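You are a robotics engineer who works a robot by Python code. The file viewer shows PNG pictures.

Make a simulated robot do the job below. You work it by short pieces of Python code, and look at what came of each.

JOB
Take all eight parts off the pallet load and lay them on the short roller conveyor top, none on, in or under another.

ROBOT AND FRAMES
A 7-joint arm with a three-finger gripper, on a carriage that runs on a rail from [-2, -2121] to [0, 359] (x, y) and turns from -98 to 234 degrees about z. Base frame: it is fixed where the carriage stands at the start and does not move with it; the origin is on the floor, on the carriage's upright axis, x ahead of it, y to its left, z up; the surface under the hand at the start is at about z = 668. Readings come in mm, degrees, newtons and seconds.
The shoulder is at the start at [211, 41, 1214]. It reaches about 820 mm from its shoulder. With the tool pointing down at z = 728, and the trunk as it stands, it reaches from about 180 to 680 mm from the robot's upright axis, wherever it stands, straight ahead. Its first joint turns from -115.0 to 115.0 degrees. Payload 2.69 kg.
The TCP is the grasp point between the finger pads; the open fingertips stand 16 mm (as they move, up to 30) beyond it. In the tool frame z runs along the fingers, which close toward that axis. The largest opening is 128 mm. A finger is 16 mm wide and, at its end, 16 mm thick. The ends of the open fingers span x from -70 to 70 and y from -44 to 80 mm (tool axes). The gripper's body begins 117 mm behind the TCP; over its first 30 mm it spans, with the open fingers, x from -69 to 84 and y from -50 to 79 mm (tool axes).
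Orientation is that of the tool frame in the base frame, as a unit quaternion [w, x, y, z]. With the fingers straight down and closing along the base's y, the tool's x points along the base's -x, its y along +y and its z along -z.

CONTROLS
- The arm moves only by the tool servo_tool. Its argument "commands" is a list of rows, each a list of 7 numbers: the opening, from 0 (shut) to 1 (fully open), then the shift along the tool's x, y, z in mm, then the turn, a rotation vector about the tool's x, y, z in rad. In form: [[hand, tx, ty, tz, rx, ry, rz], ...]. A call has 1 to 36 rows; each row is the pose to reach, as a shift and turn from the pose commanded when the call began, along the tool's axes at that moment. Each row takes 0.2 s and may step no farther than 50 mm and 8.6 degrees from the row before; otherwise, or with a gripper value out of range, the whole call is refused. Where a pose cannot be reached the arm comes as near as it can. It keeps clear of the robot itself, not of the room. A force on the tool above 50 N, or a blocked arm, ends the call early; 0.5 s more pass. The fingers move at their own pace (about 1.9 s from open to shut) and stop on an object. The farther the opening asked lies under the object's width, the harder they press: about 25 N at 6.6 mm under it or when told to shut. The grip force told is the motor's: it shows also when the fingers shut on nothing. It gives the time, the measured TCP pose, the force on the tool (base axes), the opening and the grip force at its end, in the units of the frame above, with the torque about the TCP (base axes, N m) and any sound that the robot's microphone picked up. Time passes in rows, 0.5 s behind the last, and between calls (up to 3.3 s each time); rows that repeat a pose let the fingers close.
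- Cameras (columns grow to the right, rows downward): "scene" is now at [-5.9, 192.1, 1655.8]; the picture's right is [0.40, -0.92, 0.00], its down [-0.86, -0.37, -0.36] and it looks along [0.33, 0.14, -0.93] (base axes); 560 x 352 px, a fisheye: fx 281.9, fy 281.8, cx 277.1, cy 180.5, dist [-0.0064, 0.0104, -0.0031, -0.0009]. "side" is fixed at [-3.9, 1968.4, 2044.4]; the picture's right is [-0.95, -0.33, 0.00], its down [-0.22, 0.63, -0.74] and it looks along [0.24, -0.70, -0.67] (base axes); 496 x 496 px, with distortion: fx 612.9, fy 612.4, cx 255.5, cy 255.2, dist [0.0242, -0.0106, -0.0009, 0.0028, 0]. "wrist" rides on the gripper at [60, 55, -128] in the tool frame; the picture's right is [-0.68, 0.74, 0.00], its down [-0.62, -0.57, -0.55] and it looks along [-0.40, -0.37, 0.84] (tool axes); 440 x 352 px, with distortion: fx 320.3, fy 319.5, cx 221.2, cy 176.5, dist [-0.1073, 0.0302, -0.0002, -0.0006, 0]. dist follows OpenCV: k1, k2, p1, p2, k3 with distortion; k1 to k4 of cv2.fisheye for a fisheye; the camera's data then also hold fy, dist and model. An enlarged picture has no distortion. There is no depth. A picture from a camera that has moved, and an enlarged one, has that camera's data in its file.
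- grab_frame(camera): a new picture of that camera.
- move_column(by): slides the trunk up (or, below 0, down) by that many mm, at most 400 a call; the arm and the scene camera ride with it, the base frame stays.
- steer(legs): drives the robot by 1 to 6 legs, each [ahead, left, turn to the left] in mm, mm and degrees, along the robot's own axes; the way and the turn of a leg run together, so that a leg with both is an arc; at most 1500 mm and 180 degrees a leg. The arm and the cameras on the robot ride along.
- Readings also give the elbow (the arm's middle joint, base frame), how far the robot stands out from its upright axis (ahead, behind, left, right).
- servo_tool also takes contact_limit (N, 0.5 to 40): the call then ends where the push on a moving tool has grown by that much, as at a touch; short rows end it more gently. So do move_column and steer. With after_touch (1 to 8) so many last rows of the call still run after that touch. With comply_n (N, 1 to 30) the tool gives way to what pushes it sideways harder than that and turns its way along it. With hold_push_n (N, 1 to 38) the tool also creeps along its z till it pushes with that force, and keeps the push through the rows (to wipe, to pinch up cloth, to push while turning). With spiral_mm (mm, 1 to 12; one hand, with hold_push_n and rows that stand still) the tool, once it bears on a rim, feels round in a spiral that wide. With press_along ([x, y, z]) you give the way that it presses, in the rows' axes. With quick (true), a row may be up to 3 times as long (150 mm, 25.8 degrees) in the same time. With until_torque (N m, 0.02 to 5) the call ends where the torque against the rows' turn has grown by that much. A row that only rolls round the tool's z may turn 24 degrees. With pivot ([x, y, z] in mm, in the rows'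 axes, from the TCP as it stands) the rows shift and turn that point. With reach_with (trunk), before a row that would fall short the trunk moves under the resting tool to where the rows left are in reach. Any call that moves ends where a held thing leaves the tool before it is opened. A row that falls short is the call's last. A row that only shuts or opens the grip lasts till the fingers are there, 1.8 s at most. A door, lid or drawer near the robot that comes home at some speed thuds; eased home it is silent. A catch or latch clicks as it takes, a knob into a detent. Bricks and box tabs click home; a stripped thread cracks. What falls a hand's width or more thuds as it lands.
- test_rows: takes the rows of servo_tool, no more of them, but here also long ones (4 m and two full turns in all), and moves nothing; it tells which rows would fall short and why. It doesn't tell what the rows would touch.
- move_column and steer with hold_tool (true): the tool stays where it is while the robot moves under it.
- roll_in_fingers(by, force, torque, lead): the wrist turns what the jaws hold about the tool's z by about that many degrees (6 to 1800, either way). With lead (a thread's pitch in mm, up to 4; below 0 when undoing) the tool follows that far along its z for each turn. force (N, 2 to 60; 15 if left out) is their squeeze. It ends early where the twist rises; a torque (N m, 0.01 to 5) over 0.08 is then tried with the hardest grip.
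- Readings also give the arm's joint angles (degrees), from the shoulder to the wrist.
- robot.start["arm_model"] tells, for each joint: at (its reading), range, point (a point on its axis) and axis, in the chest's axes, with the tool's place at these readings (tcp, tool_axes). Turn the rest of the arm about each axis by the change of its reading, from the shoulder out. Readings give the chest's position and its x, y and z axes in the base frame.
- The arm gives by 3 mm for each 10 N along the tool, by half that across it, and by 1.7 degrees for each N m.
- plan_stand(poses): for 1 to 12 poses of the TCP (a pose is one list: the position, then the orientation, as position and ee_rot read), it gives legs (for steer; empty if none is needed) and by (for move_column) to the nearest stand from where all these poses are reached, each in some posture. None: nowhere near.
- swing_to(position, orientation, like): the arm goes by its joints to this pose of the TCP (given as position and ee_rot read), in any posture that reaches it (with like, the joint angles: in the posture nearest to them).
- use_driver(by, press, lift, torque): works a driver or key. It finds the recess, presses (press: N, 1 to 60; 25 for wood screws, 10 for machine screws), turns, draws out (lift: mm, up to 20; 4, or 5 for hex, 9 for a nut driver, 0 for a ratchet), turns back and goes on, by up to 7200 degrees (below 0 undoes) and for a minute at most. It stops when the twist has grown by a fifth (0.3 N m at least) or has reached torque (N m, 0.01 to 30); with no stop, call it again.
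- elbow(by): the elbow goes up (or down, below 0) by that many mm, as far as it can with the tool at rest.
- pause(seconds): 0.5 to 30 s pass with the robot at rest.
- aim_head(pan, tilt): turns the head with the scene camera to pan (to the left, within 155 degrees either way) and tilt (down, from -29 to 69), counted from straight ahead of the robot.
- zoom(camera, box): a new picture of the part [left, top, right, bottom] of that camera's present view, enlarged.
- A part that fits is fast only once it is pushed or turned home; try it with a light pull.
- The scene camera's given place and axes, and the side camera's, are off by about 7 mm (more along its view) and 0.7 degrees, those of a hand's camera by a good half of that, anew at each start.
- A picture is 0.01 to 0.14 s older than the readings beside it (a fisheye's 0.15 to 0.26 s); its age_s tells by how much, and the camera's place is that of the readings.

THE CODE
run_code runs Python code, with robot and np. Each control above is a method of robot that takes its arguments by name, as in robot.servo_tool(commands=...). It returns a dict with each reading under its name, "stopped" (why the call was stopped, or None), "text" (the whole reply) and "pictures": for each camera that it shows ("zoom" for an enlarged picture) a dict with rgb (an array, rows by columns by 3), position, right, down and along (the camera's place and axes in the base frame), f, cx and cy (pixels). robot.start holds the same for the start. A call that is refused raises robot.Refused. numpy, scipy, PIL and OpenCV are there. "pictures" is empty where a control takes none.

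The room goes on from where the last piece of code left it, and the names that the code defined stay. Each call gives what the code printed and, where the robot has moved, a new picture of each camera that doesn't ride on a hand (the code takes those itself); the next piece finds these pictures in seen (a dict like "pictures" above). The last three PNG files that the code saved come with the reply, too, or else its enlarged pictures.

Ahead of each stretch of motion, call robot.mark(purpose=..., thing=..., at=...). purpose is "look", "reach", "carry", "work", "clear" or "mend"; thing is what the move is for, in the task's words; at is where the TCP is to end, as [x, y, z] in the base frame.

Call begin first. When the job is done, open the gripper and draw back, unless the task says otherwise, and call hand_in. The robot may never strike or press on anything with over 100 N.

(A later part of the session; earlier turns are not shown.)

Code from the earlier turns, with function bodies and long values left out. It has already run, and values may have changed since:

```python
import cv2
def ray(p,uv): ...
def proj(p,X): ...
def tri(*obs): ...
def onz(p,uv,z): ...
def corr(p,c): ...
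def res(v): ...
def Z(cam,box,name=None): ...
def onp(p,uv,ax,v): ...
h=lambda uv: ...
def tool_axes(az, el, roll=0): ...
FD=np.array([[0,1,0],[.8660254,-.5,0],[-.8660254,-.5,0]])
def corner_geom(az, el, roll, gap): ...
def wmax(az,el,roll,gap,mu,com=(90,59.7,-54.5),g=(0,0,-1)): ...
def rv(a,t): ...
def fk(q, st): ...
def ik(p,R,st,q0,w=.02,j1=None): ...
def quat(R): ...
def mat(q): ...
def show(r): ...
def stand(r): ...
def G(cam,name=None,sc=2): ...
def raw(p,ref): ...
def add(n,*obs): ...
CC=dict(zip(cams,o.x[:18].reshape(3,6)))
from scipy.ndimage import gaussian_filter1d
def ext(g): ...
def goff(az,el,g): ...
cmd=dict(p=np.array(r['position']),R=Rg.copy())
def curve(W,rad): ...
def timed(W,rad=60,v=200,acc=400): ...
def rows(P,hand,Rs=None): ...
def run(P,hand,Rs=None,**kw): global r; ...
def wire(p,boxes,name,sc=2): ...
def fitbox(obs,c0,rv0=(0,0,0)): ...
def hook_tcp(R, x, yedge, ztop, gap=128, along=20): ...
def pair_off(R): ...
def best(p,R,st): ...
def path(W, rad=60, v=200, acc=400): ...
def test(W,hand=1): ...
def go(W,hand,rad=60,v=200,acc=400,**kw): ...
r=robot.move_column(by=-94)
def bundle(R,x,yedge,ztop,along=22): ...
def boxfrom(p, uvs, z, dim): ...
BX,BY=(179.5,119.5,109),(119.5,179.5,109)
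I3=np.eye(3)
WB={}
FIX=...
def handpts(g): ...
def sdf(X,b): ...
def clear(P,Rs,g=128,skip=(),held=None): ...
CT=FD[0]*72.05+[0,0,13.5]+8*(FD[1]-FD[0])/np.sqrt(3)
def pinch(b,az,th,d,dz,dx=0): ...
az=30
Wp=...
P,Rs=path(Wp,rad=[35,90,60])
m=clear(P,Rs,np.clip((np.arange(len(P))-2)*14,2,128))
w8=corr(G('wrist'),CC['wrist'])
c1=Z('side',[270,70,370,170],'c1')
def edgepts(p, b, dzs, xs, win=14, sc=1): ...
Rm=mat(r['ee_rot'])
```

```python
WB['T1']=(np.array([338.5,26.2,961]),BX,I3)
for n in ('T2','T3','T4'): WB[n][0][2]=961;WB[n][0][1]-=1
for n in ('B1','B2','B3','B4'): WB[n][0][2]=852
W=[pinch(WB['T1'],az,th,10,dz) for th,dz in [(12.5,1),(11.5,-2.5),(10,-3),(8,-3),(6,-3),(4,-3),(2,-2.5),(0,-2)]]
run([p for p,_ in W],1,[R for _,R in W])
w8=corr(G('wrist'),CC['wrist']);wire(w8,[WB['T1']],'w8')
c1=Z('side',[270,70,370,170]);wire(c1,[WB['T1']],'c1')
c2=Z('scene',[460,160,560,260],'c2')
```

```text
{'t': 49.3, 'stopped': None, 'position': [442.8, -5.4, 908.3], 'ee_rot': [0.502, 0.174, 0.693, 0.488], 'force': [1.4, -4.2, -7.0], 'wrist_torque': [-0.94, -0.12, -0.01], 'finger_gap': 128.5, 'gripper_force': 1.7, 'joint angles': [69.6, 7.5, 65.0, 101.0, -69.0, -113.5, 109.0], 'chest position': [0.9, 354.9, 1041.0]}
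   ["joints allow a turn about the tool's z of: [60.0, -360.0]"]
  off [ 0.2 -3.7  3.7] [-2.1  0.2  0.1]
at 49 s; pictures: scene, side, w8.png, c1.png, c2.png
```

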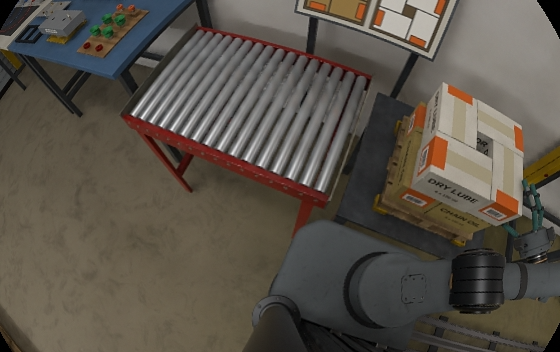

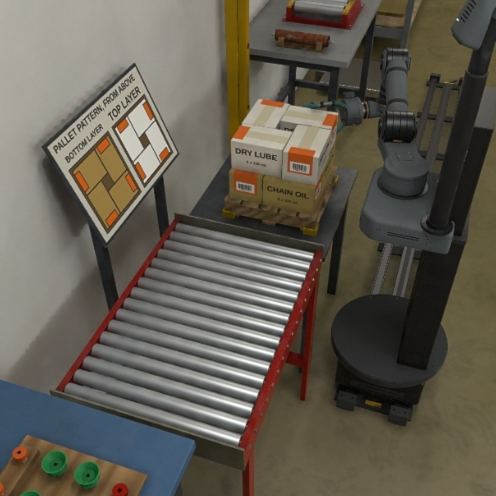

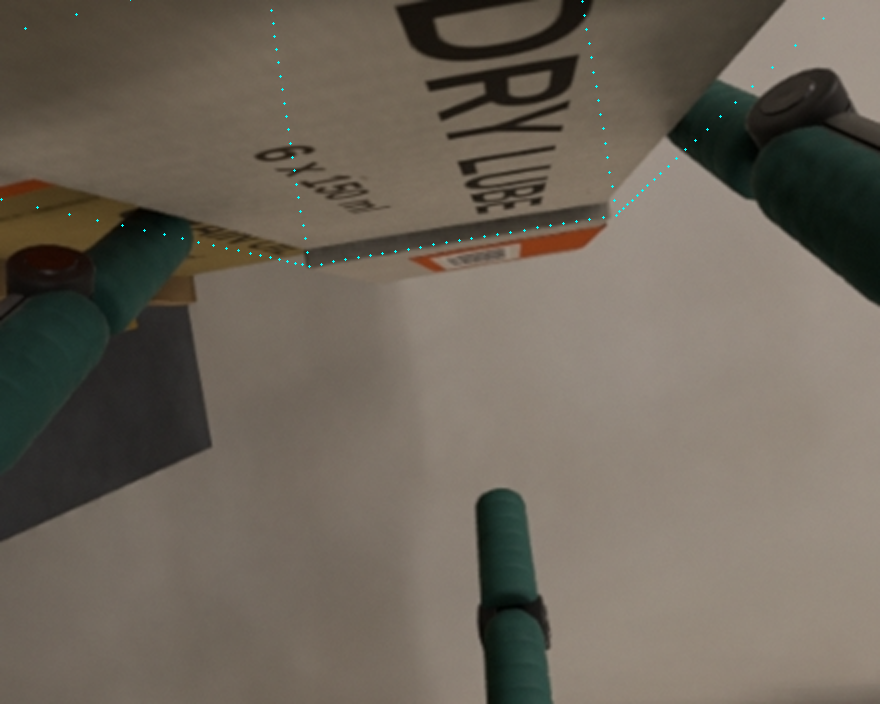

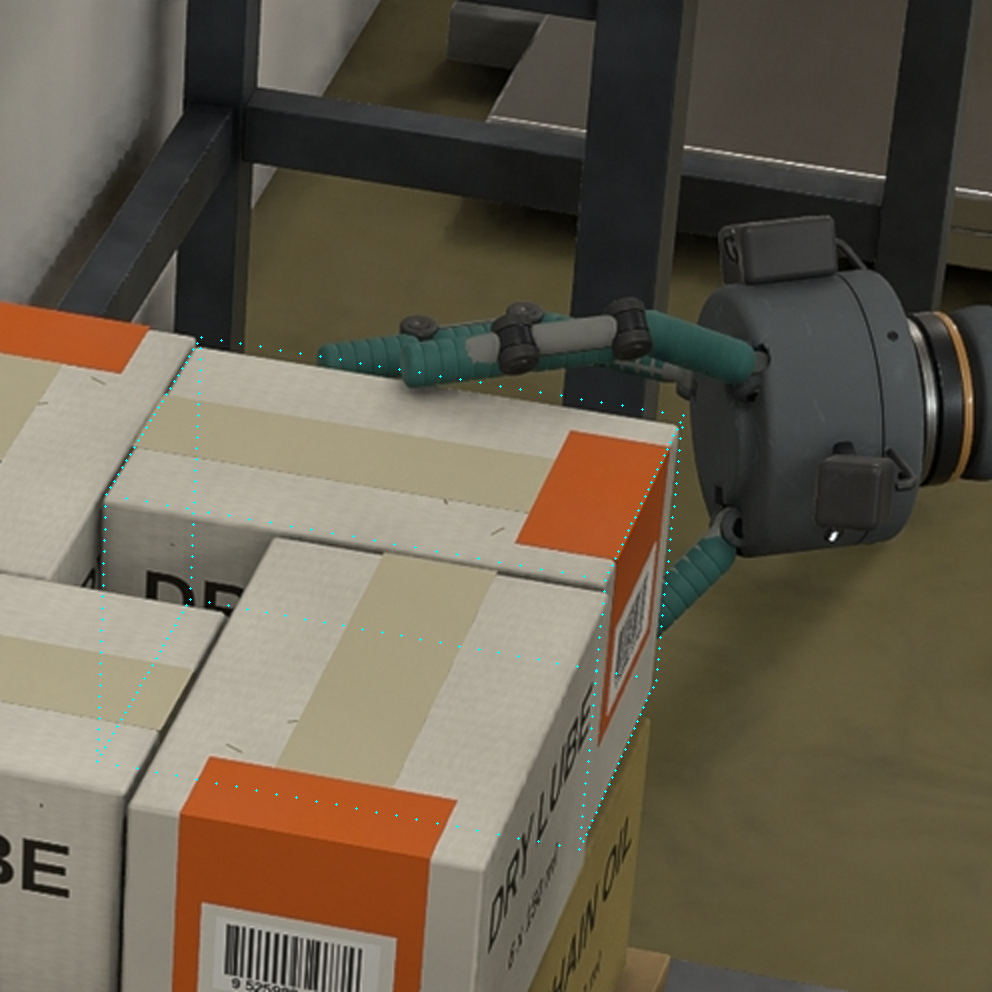

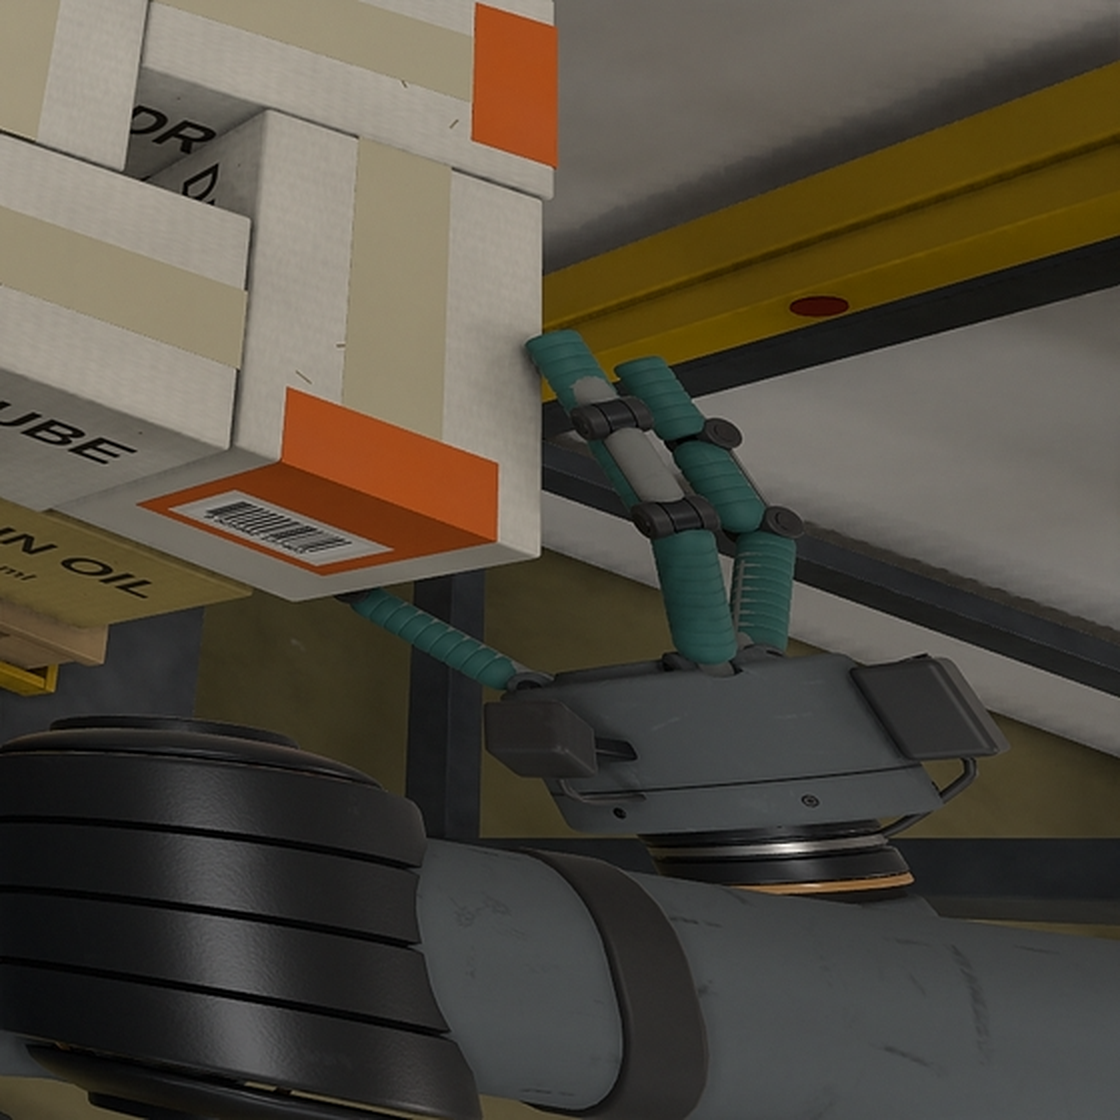

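```python
CL=FD[1]*72.05+[0,0,13.5]+8*(FD[0]-FD[1])/np.sqrt(3)
def crest(): 
    Rm=mat(r['ee_rot']);p=np.array(r['position']);print('crests',(p+Rm@CT).round(1),(p+Rm@CL).round(1))
crest()
for uv in [(785,0),(668,133),(608,203)]: print('top',[onp(w8,h(uv),1,y) for y in (29,31)])
for uv in [(0,175),(130,205),(305,250)]: print('bot',[onp(w8,h(uv),1,y) for y in (29,31)])
zz=Z('wrist',[40,80,130,152],'zz');zy=Z('wrist',[310,25,400,97],'zy')
```

```text
crests [436.5  34.5 961.3] [436.3  30.5 852.6]
top [array([368.8,  29. , 957.3]), array([373.7,  31. , 959.6])]
top [array([424. ,  29. , 956.9]), array([432.5,  31. , 959.3])]
top [array([507. ,  29. , 957.1]), array([521. ,  31. , 959.4])]
bot [array([374.2,  29. , 854. ]), array([379.5,  31. , 849.5])]
bot [array([403.6,  29. , 855.6]), array([410.8,  31. , 851.2])]
bot [array([498. ,  29. , 857.8]), array([511.5,  31. , 853.5])]
at 49 s; pictures: zz.png, zy.png
```

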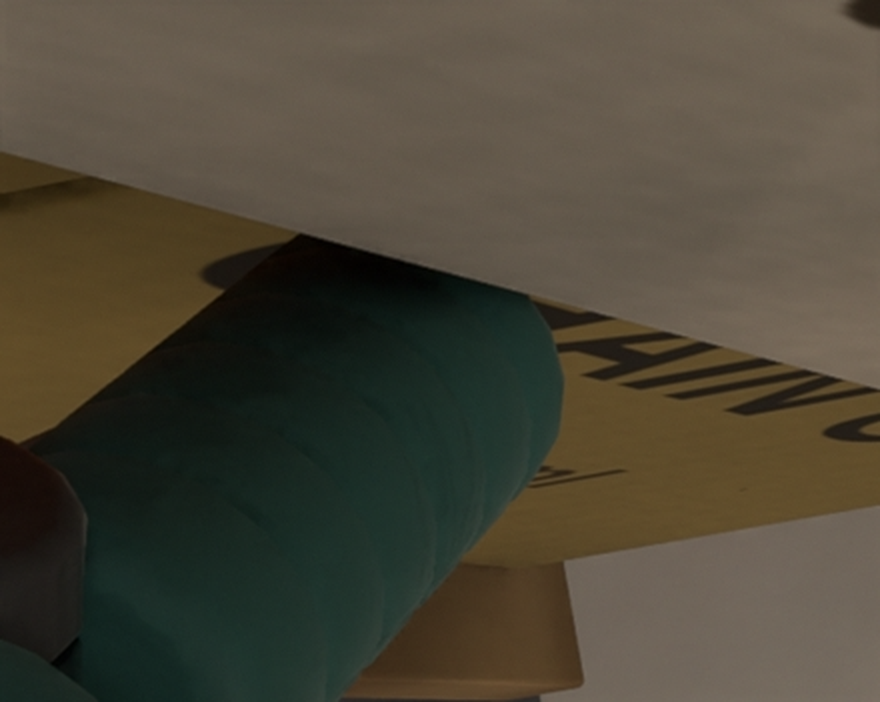

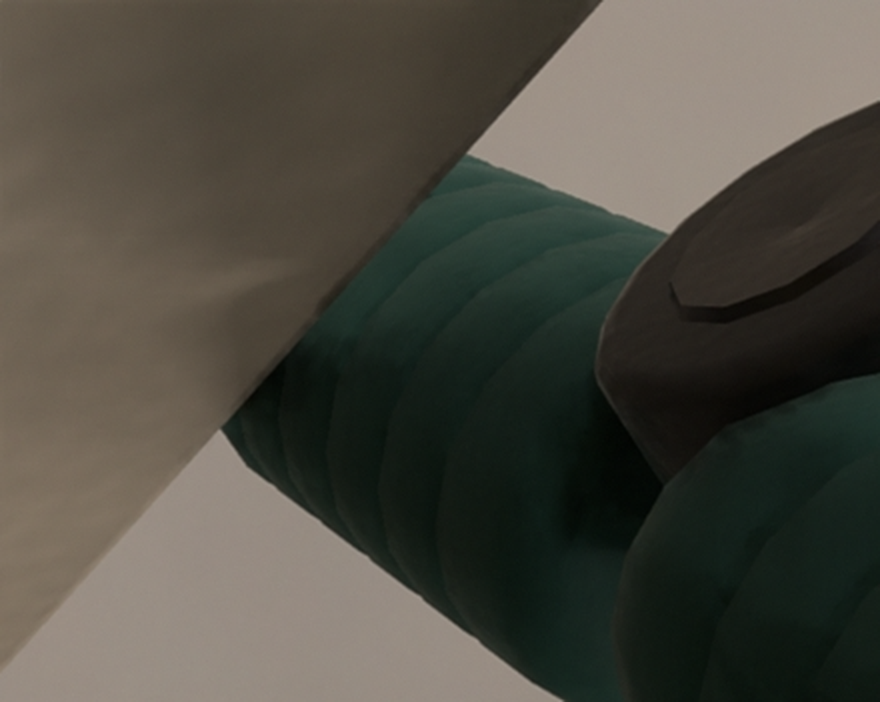

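```python
W=[pinch(WB['T1'],az,th,d,dz) for th,d,dz in [(0,10,-4.5),(0,10.5,-7),(-.7,11.5,-7.5),(-1.3,12.5,-7.5)]]
run([p for p,_ in W],1,[R for _,R in W]);crest()
w8=corr(G('wrist','w8'),CC['wrist'])
zz=Z('wrist',[40,80,130,152],'zz');zy=Z('wrist',[310,25,400,97],'zy')
```

```text
{'t': 50.2, 'stopped': None, 'position': [442.5, 0.0, 903.3], 'ee_rot': [0.498, 0.19, 0.68, 0.504], 'force': [2.1, -3.9, 8.6], 'wrist_torque': [0.43, 0.1, -0.04], 'finger_gap': 128.0, 'gripper_force': 1.6, 'joint angles': [69.6, 7.5, 66.5, 101.6, -68.0, -114.5, 110.3], 'chest position': [-1.7, 355.8, 1041.2]}
   ["joints allow a turn about the tool's z of: [60.0, -360.0]"]
  off [-0.1 -2.   5. ] [-0.4  0.3 -0.3]
crests [436.6  37.1 958.3] [436.1  38.9 849.6]
at 50 s; pictures: scene, side, w8.png, zz.png, zy.png
```

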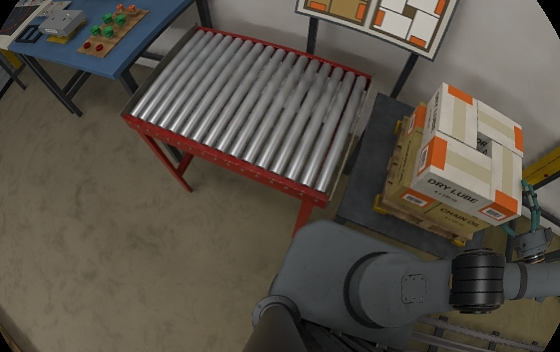

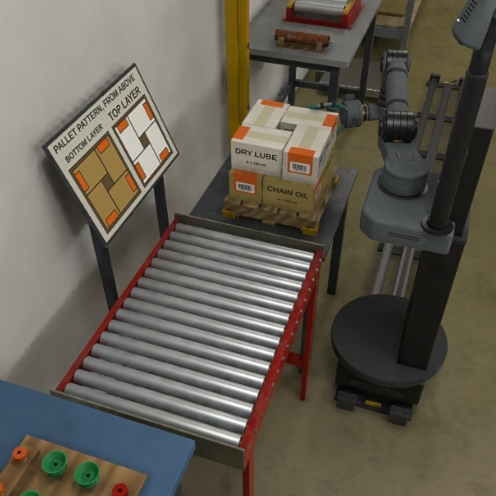

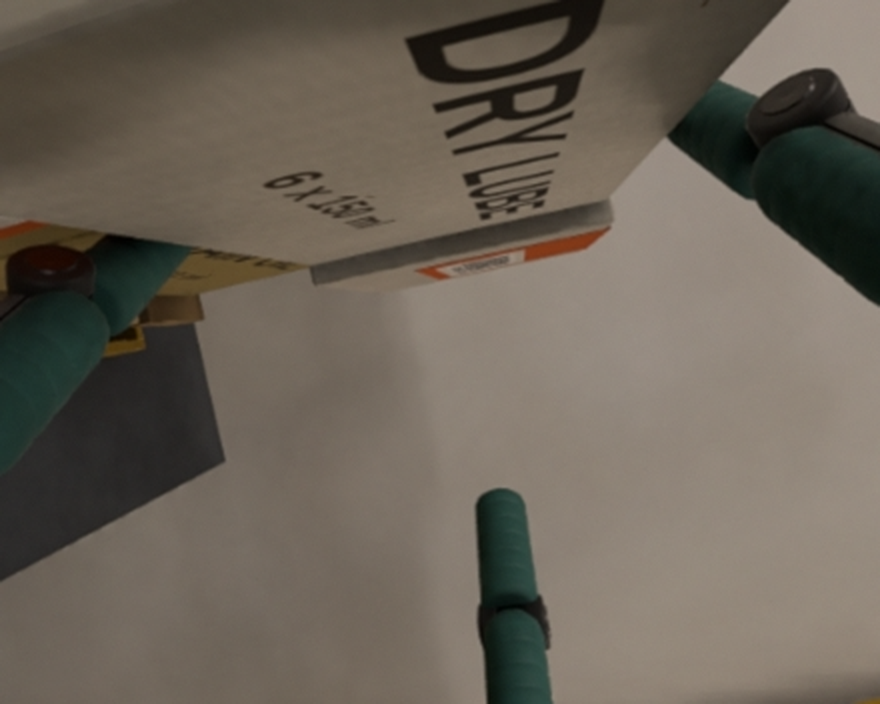

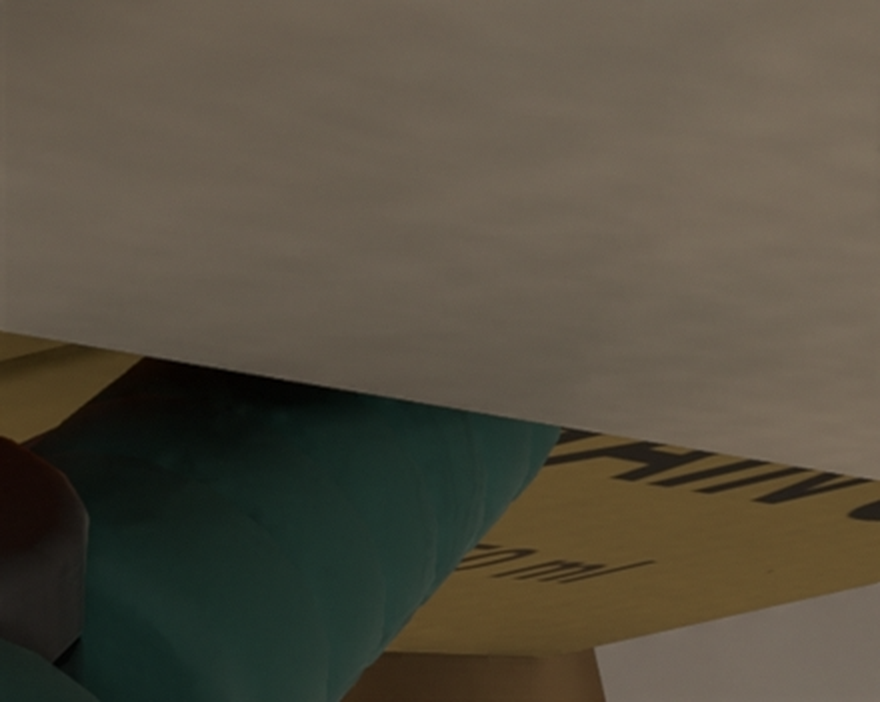

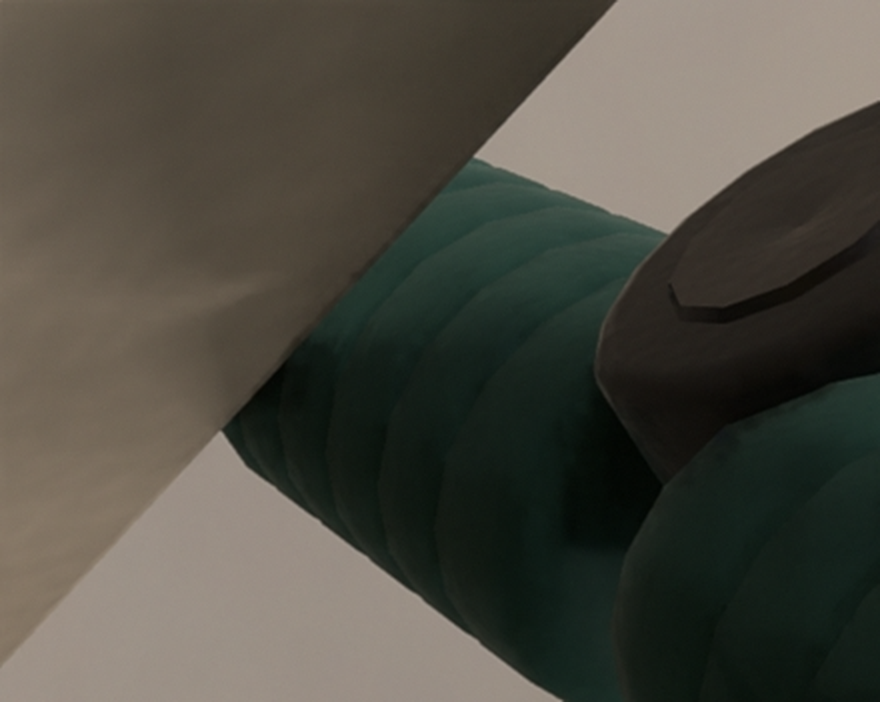

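```python
robot.mark(purpose='carry',thing='first top part',at=[660,1010,815])
p0,R0=cmd['p'].copy(),cmd['R'].copy()
P,Rs=path([(p0+[0,-2,8],R0),(p0+[-3,-8,28],R0)],rad=5,v=50,acc=150)
run(np.r_[[p0]*3,P],0.88,[R0]*3+Rs);crest()
w9=corr(G('wrist','w9'),CC['wrist'])
c1=Z('side',[270,70,370,170],'c1')
```

```text
{'t': 53.4, 'stopped': 'stopped in row 8: the held thing left the tool; the commanded pose is now the measured one', 'position': [440.3, -12.3, 927.5], 'ee_rot': [0.502, 0.184, 0.687, 0.493], 'force': [0.0, -3.9, -6.4], 'wrist_torque': [-0.41, 0.0, 0.04], 'finger_gap': 114.1, 'gripper_force': 2.8, 'joint angles': [70.2, 7.6, 61.8, 102.1, -68.1, -115.3, 113.1], 'chest position': [0.0, 355.8, 1040.9]}
   ["joints allow a turn about the tool's z of: [50.0, -360.0]", 'stopped in row 8: the held thing left the tool; the commanded pose is now the measured one']
crests [434.6  26.4 981.4] [434.1  25.  872.6]
at 53 s; pictures: scene, side, w9.png, c1.png
```

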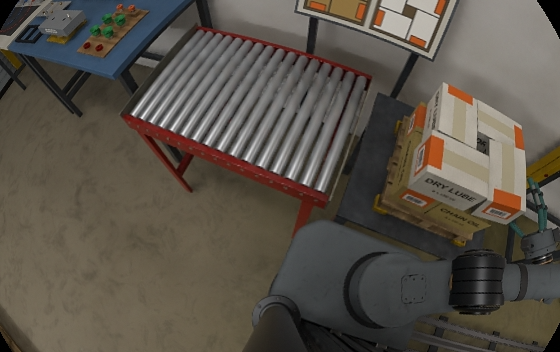

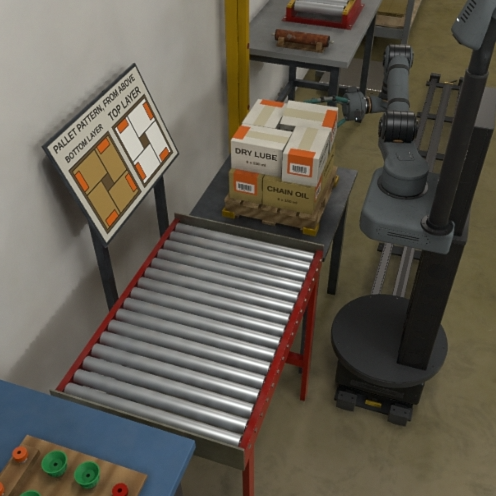

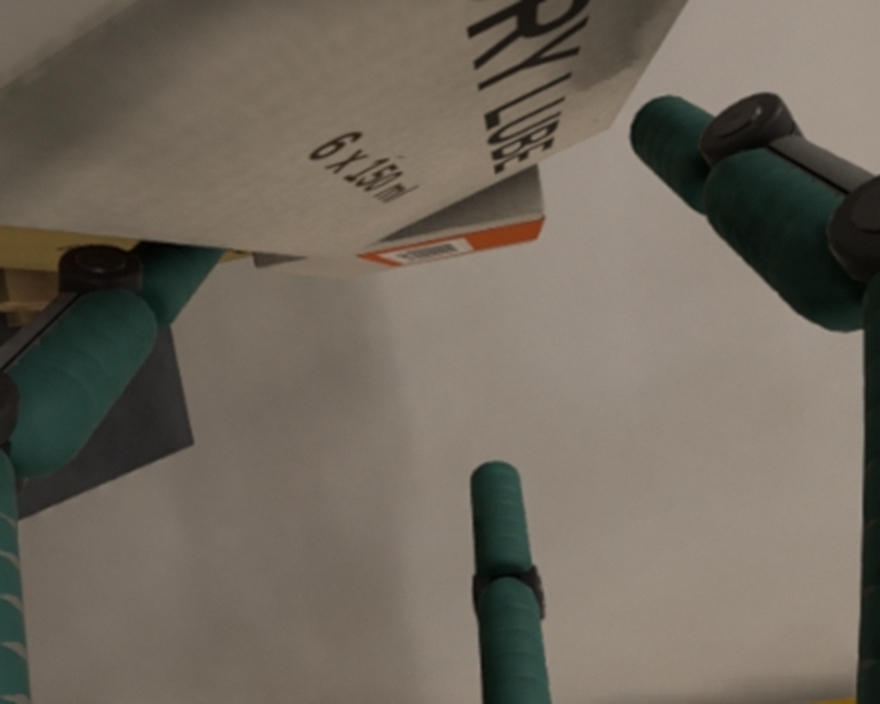

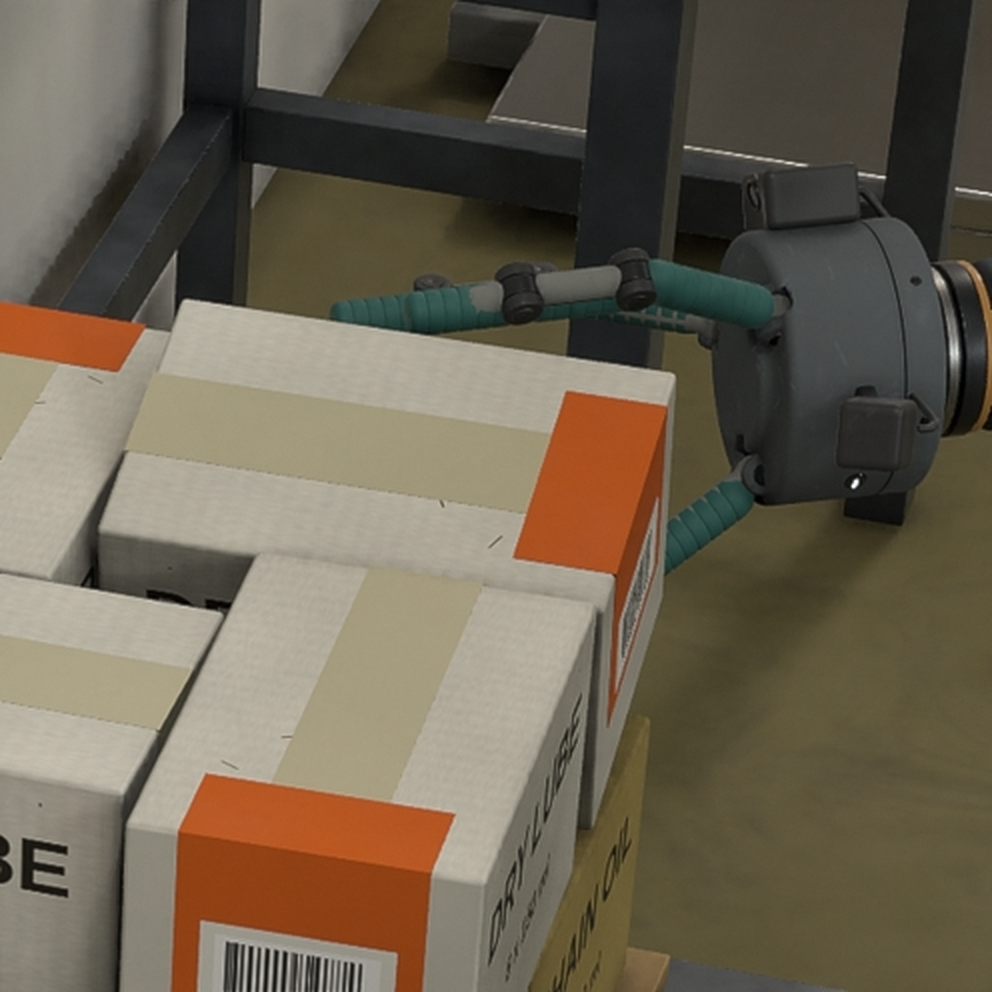

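```python
BX,BY=(179.5,119.5,109.5),(119.5,179.5,109.5)
obs=[(c1,(179.5,0,0),(184,299)),(c1,(0,0,0),(675,374)),(c1,(179.5,119.5,0),(100,534)),(c1,(36,18,0),(566,391)),(c1,(36,101.5,0),(514,558)),(c1,(0,101.5,-75),(607,729)),(w9,(179.5,0,0),(610,127)),(w9,(179.5,0,-109.5),(337,256))]
c5,R5=fitbox(obs,[338,42,980],[-.2,0,0])
wire(w9,[(c5,BX,R5)],'w9')
Rm=mat(r['ee_rot']);p=np.array(r['position']);g=r['finger_gap']
for i in (0,1): print('tip centre in box frame',(R5.T@(p+Rm@(FD[i]*(g/2+8)+[0,0,ext(g)])-c5)).round(1))
WB['T2']=boxfrom(c1,{'++':(128,826),'-+':(484,884),'--':(597,604),'+-':(259,555)},959.3,BY)
c2=Z('scene',[440,150,550,260]);wire(c2,[(c5,BX,R5)],'c2')
zz=Z('wrist',[40,95,140,175],'zz')
```

```text
fit [340.   40.3 985. ] [-14.9  -1.4   2.7] 0.91
tip centre in box frame [ 95.1 -20.2  -8.9]
tip centre in box frame [  92.3    7.5 -118.1]
[337.6 160.3 959.3] yaw 2.1 res 0.8
at 53 s; pictures: w9.png, c2.png, zz.png
```

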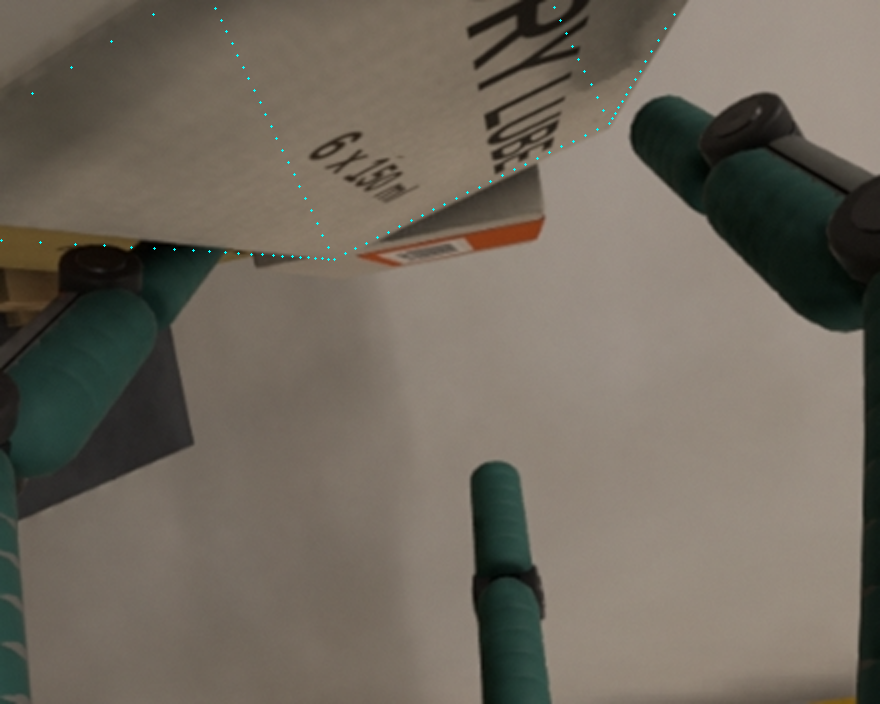

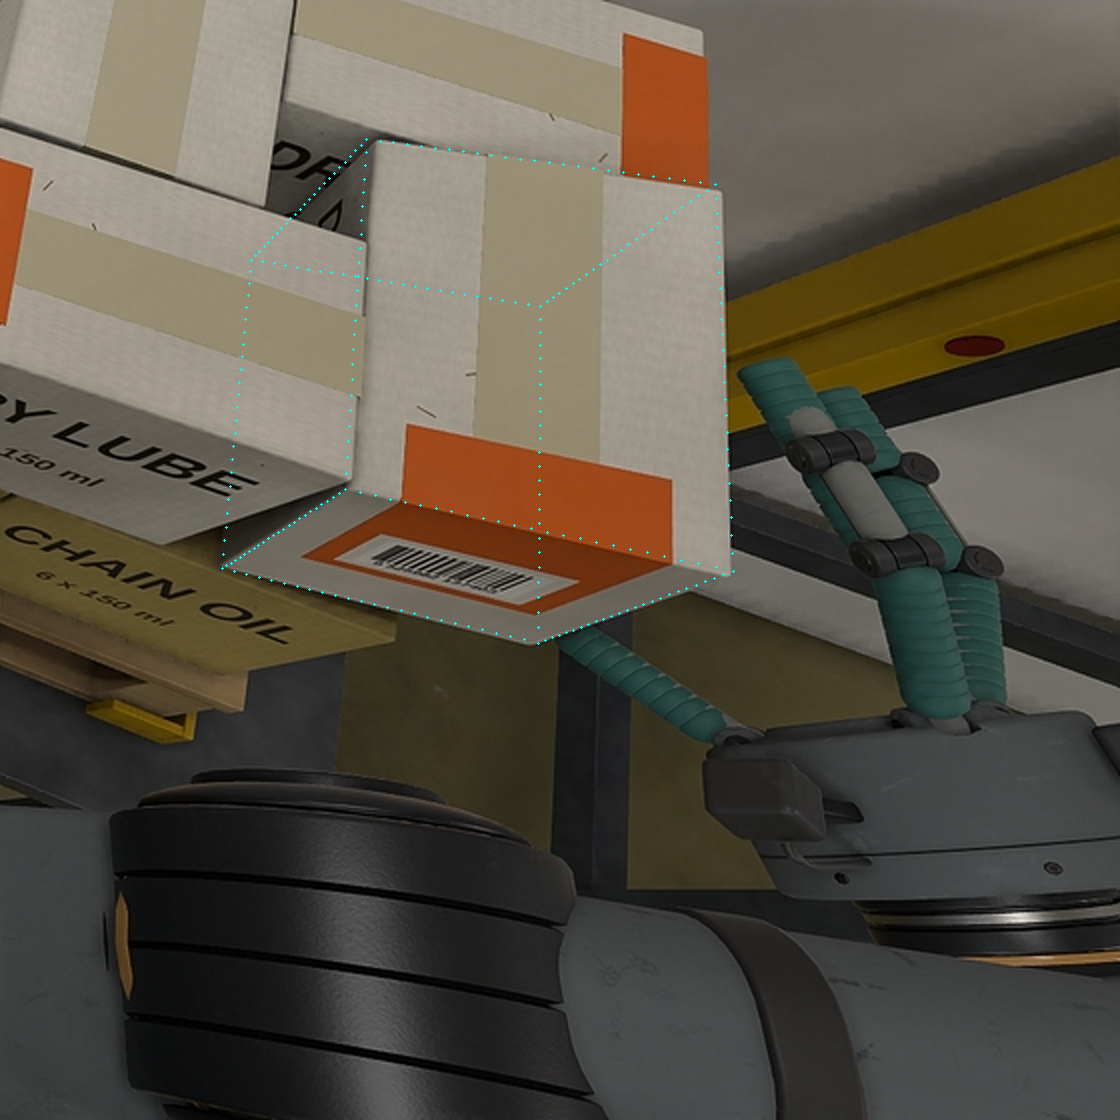

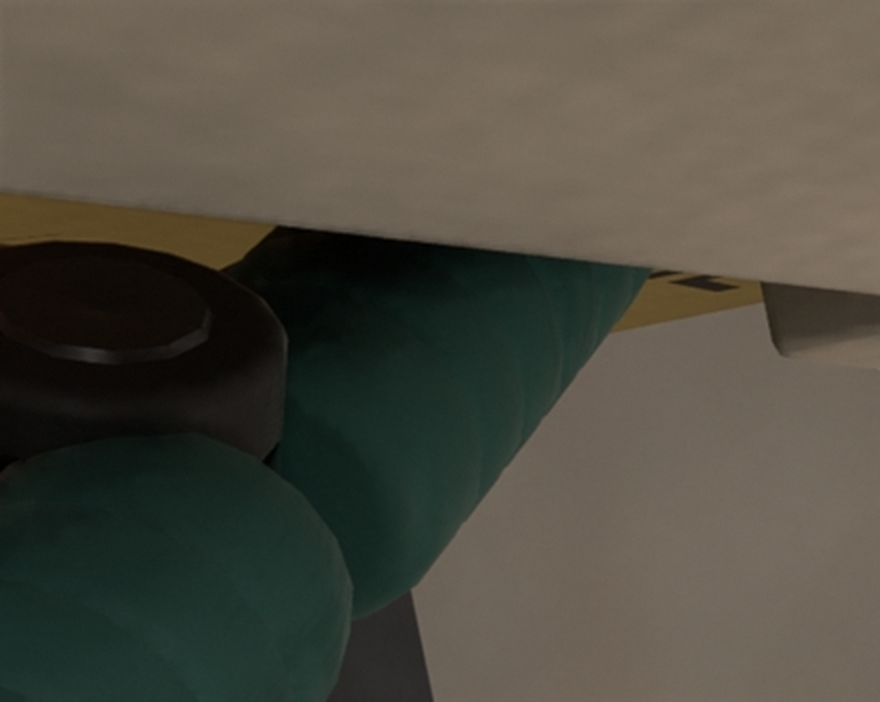

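```python
CT=FD[0]*72.05+[0,0,8]+8*(FD[1]-FD[0])/np.sqrt(3);CL=FD[1]*72.05+[0,0,8]+8*(FD[0]-FD[1])/np.sqrt(3)
def pinch(b,az,th,d,dz,dx=0):
    c,dim,Rb=b;R=Rb@rv([1,0,0],np.radians(-th))@tool_axes(az,0,-30)
    return c+Rb@np.array([dim[0]/2+4+dx,d,dz])-R@CT,R
def tilt(b,phi):
    c,dim,Rb=b;f=np.array([0,dim[1],-dim[2]]);R=Rb@rv([1,0,0],np.radians(-phi));return (c+Rb@f-R@f,dim,R)
cmd['p']=np.array(r['position'])+[0,1.2,1.5];cmd['R']=mat(r['ee_rot'])
Ry=rv([0,0,1],np.radians(2.6));fe=c5+R5@[90,119.5,-109.5];print(fe)
c0=fe-Ry@[90,119.5,-109.5];c0[2]=959.5;WB['T1']=(c0,BX,Ry);print(c0)
b=WB['T1']
seq=[(13,28,-11,-14,0),(12,29,-7,-6,0),(11,30,-3,2,1),(10,31,1,9,1),(8,32,3.5,14,0),(5,32,3.5,14,-1),(2,32,3.5,14,-2),(0,32,3.5,14,-4),(0,32,1.7,14,-4.5),(0,32,-.3,14,-4.5)]
W=[pinch(tilt(b,ph),a,th,d,dz,-3) for ph,a,th,d,dz in seq]
print([(p+R@CL).round(1).tolist() for p,R in [(cmd['p'],cmd['R'])]+W])
robot.mark(purpose='mend',thing='grip on the first top part',at=W[-1][0].round().tolist())
W=[(cmd['p']+[2,0,1],cmd['R']),(cmd['p']+[3,0,2],cmd['R'])]+W
run([p for p,_ in W],1,[R for _,R in W]);crest()
w9=corr(G('wrist'),CC['wrist']);wire(w9,[b],'w9')
c1=Z('side',[270,70,370,170]);wire(c1,[b],'c1')
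c2=Z('scene',[450,150,560,260]);wire(c2,[b],'c2')
```

```text
[428.11626687 131.97225989 850.02725726]
[343.62979267   8.51260786 959.5       ]
[[429.3, 23.5, 874.2], [433.8, 22.9, 878.0], [433.8, 22.6, 874.8], [433.8, 22.7, 873.2], [433.9, 21.7, 871.2], [433.9, 21.2, 866.5], [433.9, 20.4, 859.7], [434.0, 20.0, 852.8], [434.0, 20.0, 846.9], [433.8, 23.4, 846.3], [433.6, 27.2, 846.2]]
{'t': 56.2, 'stopped': None, 'position': [446.1, -6.2, 902.6], 'ee_rot': [0.477, 0.161, 0.683, 0.528], 'force': [0.1, -2.9, 10.0], 'wrist_torque': [0.5, 0.14, 0.03], 'finger_gap': 128.3, 'gripper_force': 0.2, 'joint angles': [70.1, 5.3, 69.7, 91.8, -67.6, -119.7, 119.5], 'chest position': [-1.3, 356.7, 1040.2]}
   ["joints allow a turn about the tool's z of: [50.0, -350.0]"]
  off [-1.4  1.1  2.2] [ 1.1 -0.   0. ]
crests [432.2  26.6 957.8] [432.2  29.3 849.1]
at 56 s; pictures: scene, side, w9.png, c1.png, c2.png
```

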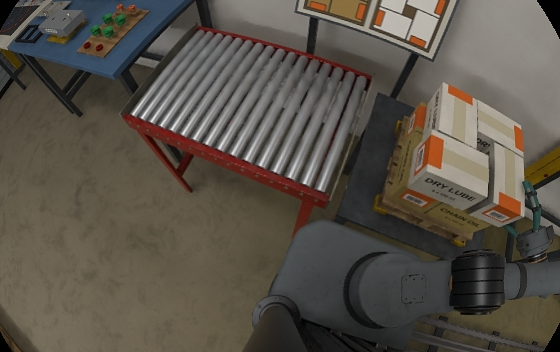

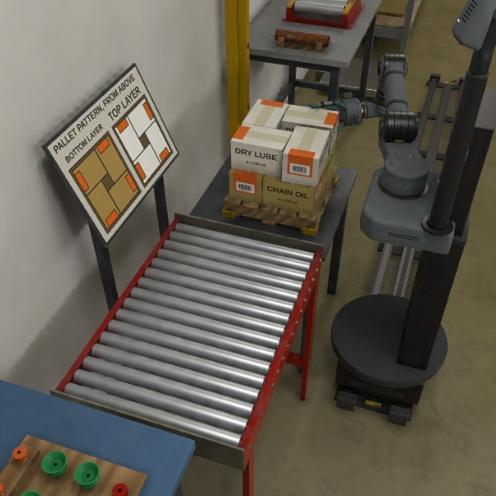

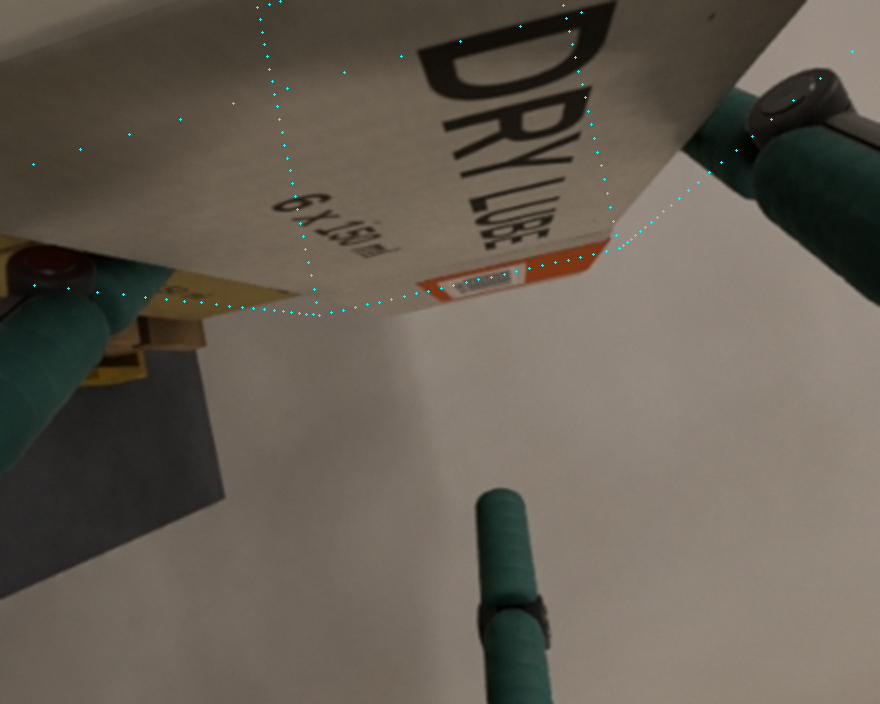

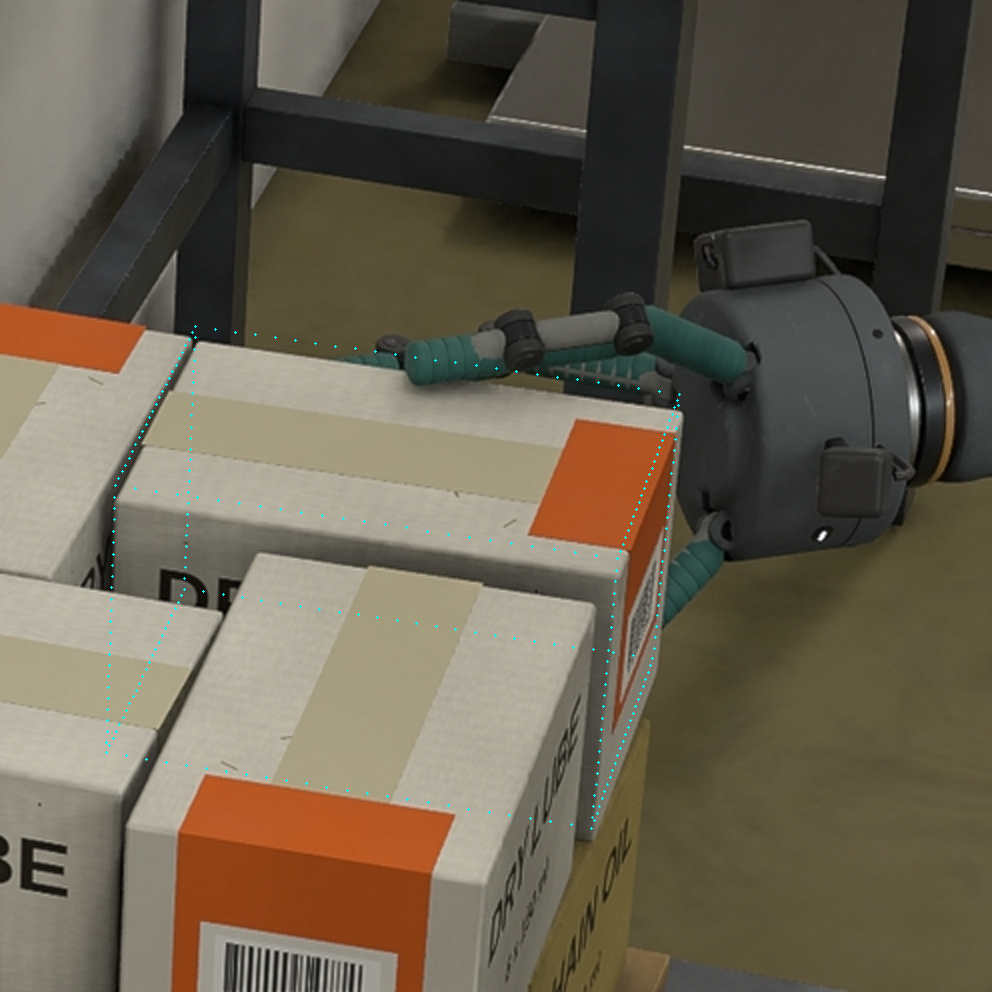

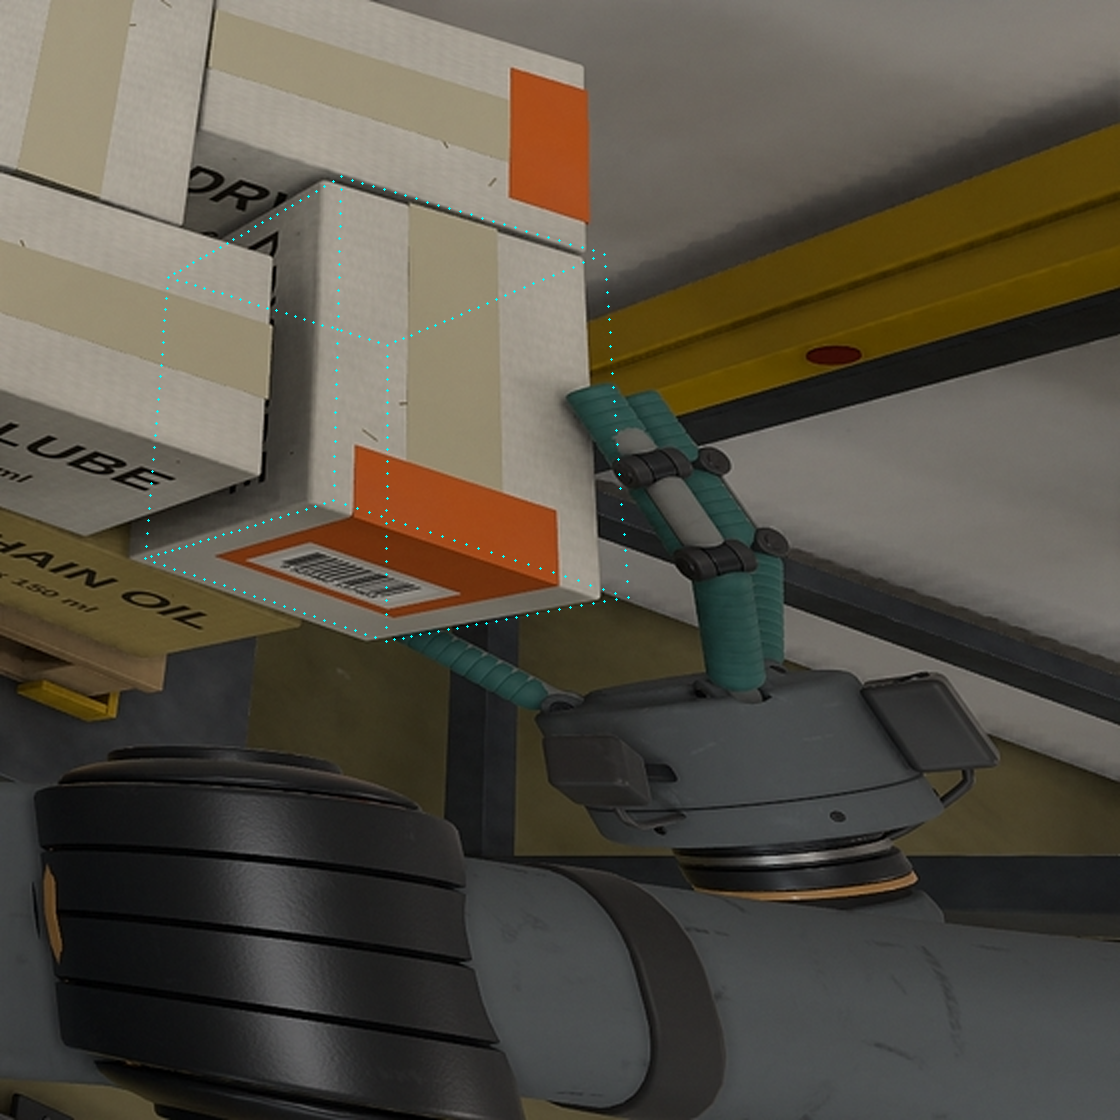

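```python
b=WB['T1']=boxfrom(c1,{'--':(683,413),'+-':(195,343),'++':(116,503),'-+':(616,573)},959.3,BX)
b=WB['T1']=(b[0]+[0,-1.5,0],b[1],b[2])
def depth(b):
    Rm=mat(r['ee_rot']);p=np.array(r['position']);print('depths',(b[2].T@(p+Rm@CT-b[0])).round(1),(b[2].T@(p+Rm@CL-b[0])).round(1))
depth(b)
def rock(pose,pt,deg,dz,Rb=I3,dy=0):
    p,R=pose;a=p+R@pt;Q=rv(Rb[:,0],np.radians(-deg));return a+[0,dy,dz]-Q@R@pt,Q@R
P0=(cmd['p'],cmd['R'])
W=[rock(P0,CL,0,4),rock(P0,CL,0,8),rock(P0,CL,2,8),rock(P0,CL,4.5,8)]
W+=[rock(W[-1],CT,0,-3.5),rock(W[-1],CT,0,-7),rock(W[-1],CT,-1.5,-7),rock(W[-1],CT,-3.2,-7)]
run([p for p,_ in W],1,[R for _,R in W]);crest();depth(b)
w9=corr(G('wrist'),CC['wrist']);wire(w9,[b],'w9')
c1=Z('side',[270,70,370,170]);wire(c1,[b],'c1')
c2=Z('scene',[450,150,560,260]);wire(c2,[b],'c2')
```

```text
[340.2  19.9 959.3] yaw 2.6 res 2.0
depths [92.3  4.1 -1.5] [  92.4    6.7 -110.2]
{'t': 58.2, 'stopped': None, 'position': [445.8, 2.0, 902.5], 'ee_rot': [0.48, 0.157, 0.688, 0.522], 'force': [0.1, -4.1, 7.2], 'wrist_torque': [0.18, 0.17, -0.01], 'finger_gap': 128.3, 'gripper_force': 0.6, 'joint angles': [69.8, 5.6, 68.1, 94.8, -68.8, -117.9, 116.1], 'chest position': [-1.0, 356.5, 1040.2]}
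   ["joints allow a turn about the tool's z of: [50.0, -350.0]"]
  off [-1.7  2.   0.6] [ 1.4 -0.1 -0.1]
crests [431.9  35.9 957.1] [432.   36.6 848.3]
depths [92.3 13.3 -2.2] [  92.5   14.  -111. ]
at 58 s; pictures: scene, side, w9.png, c1.png, c2.png
```

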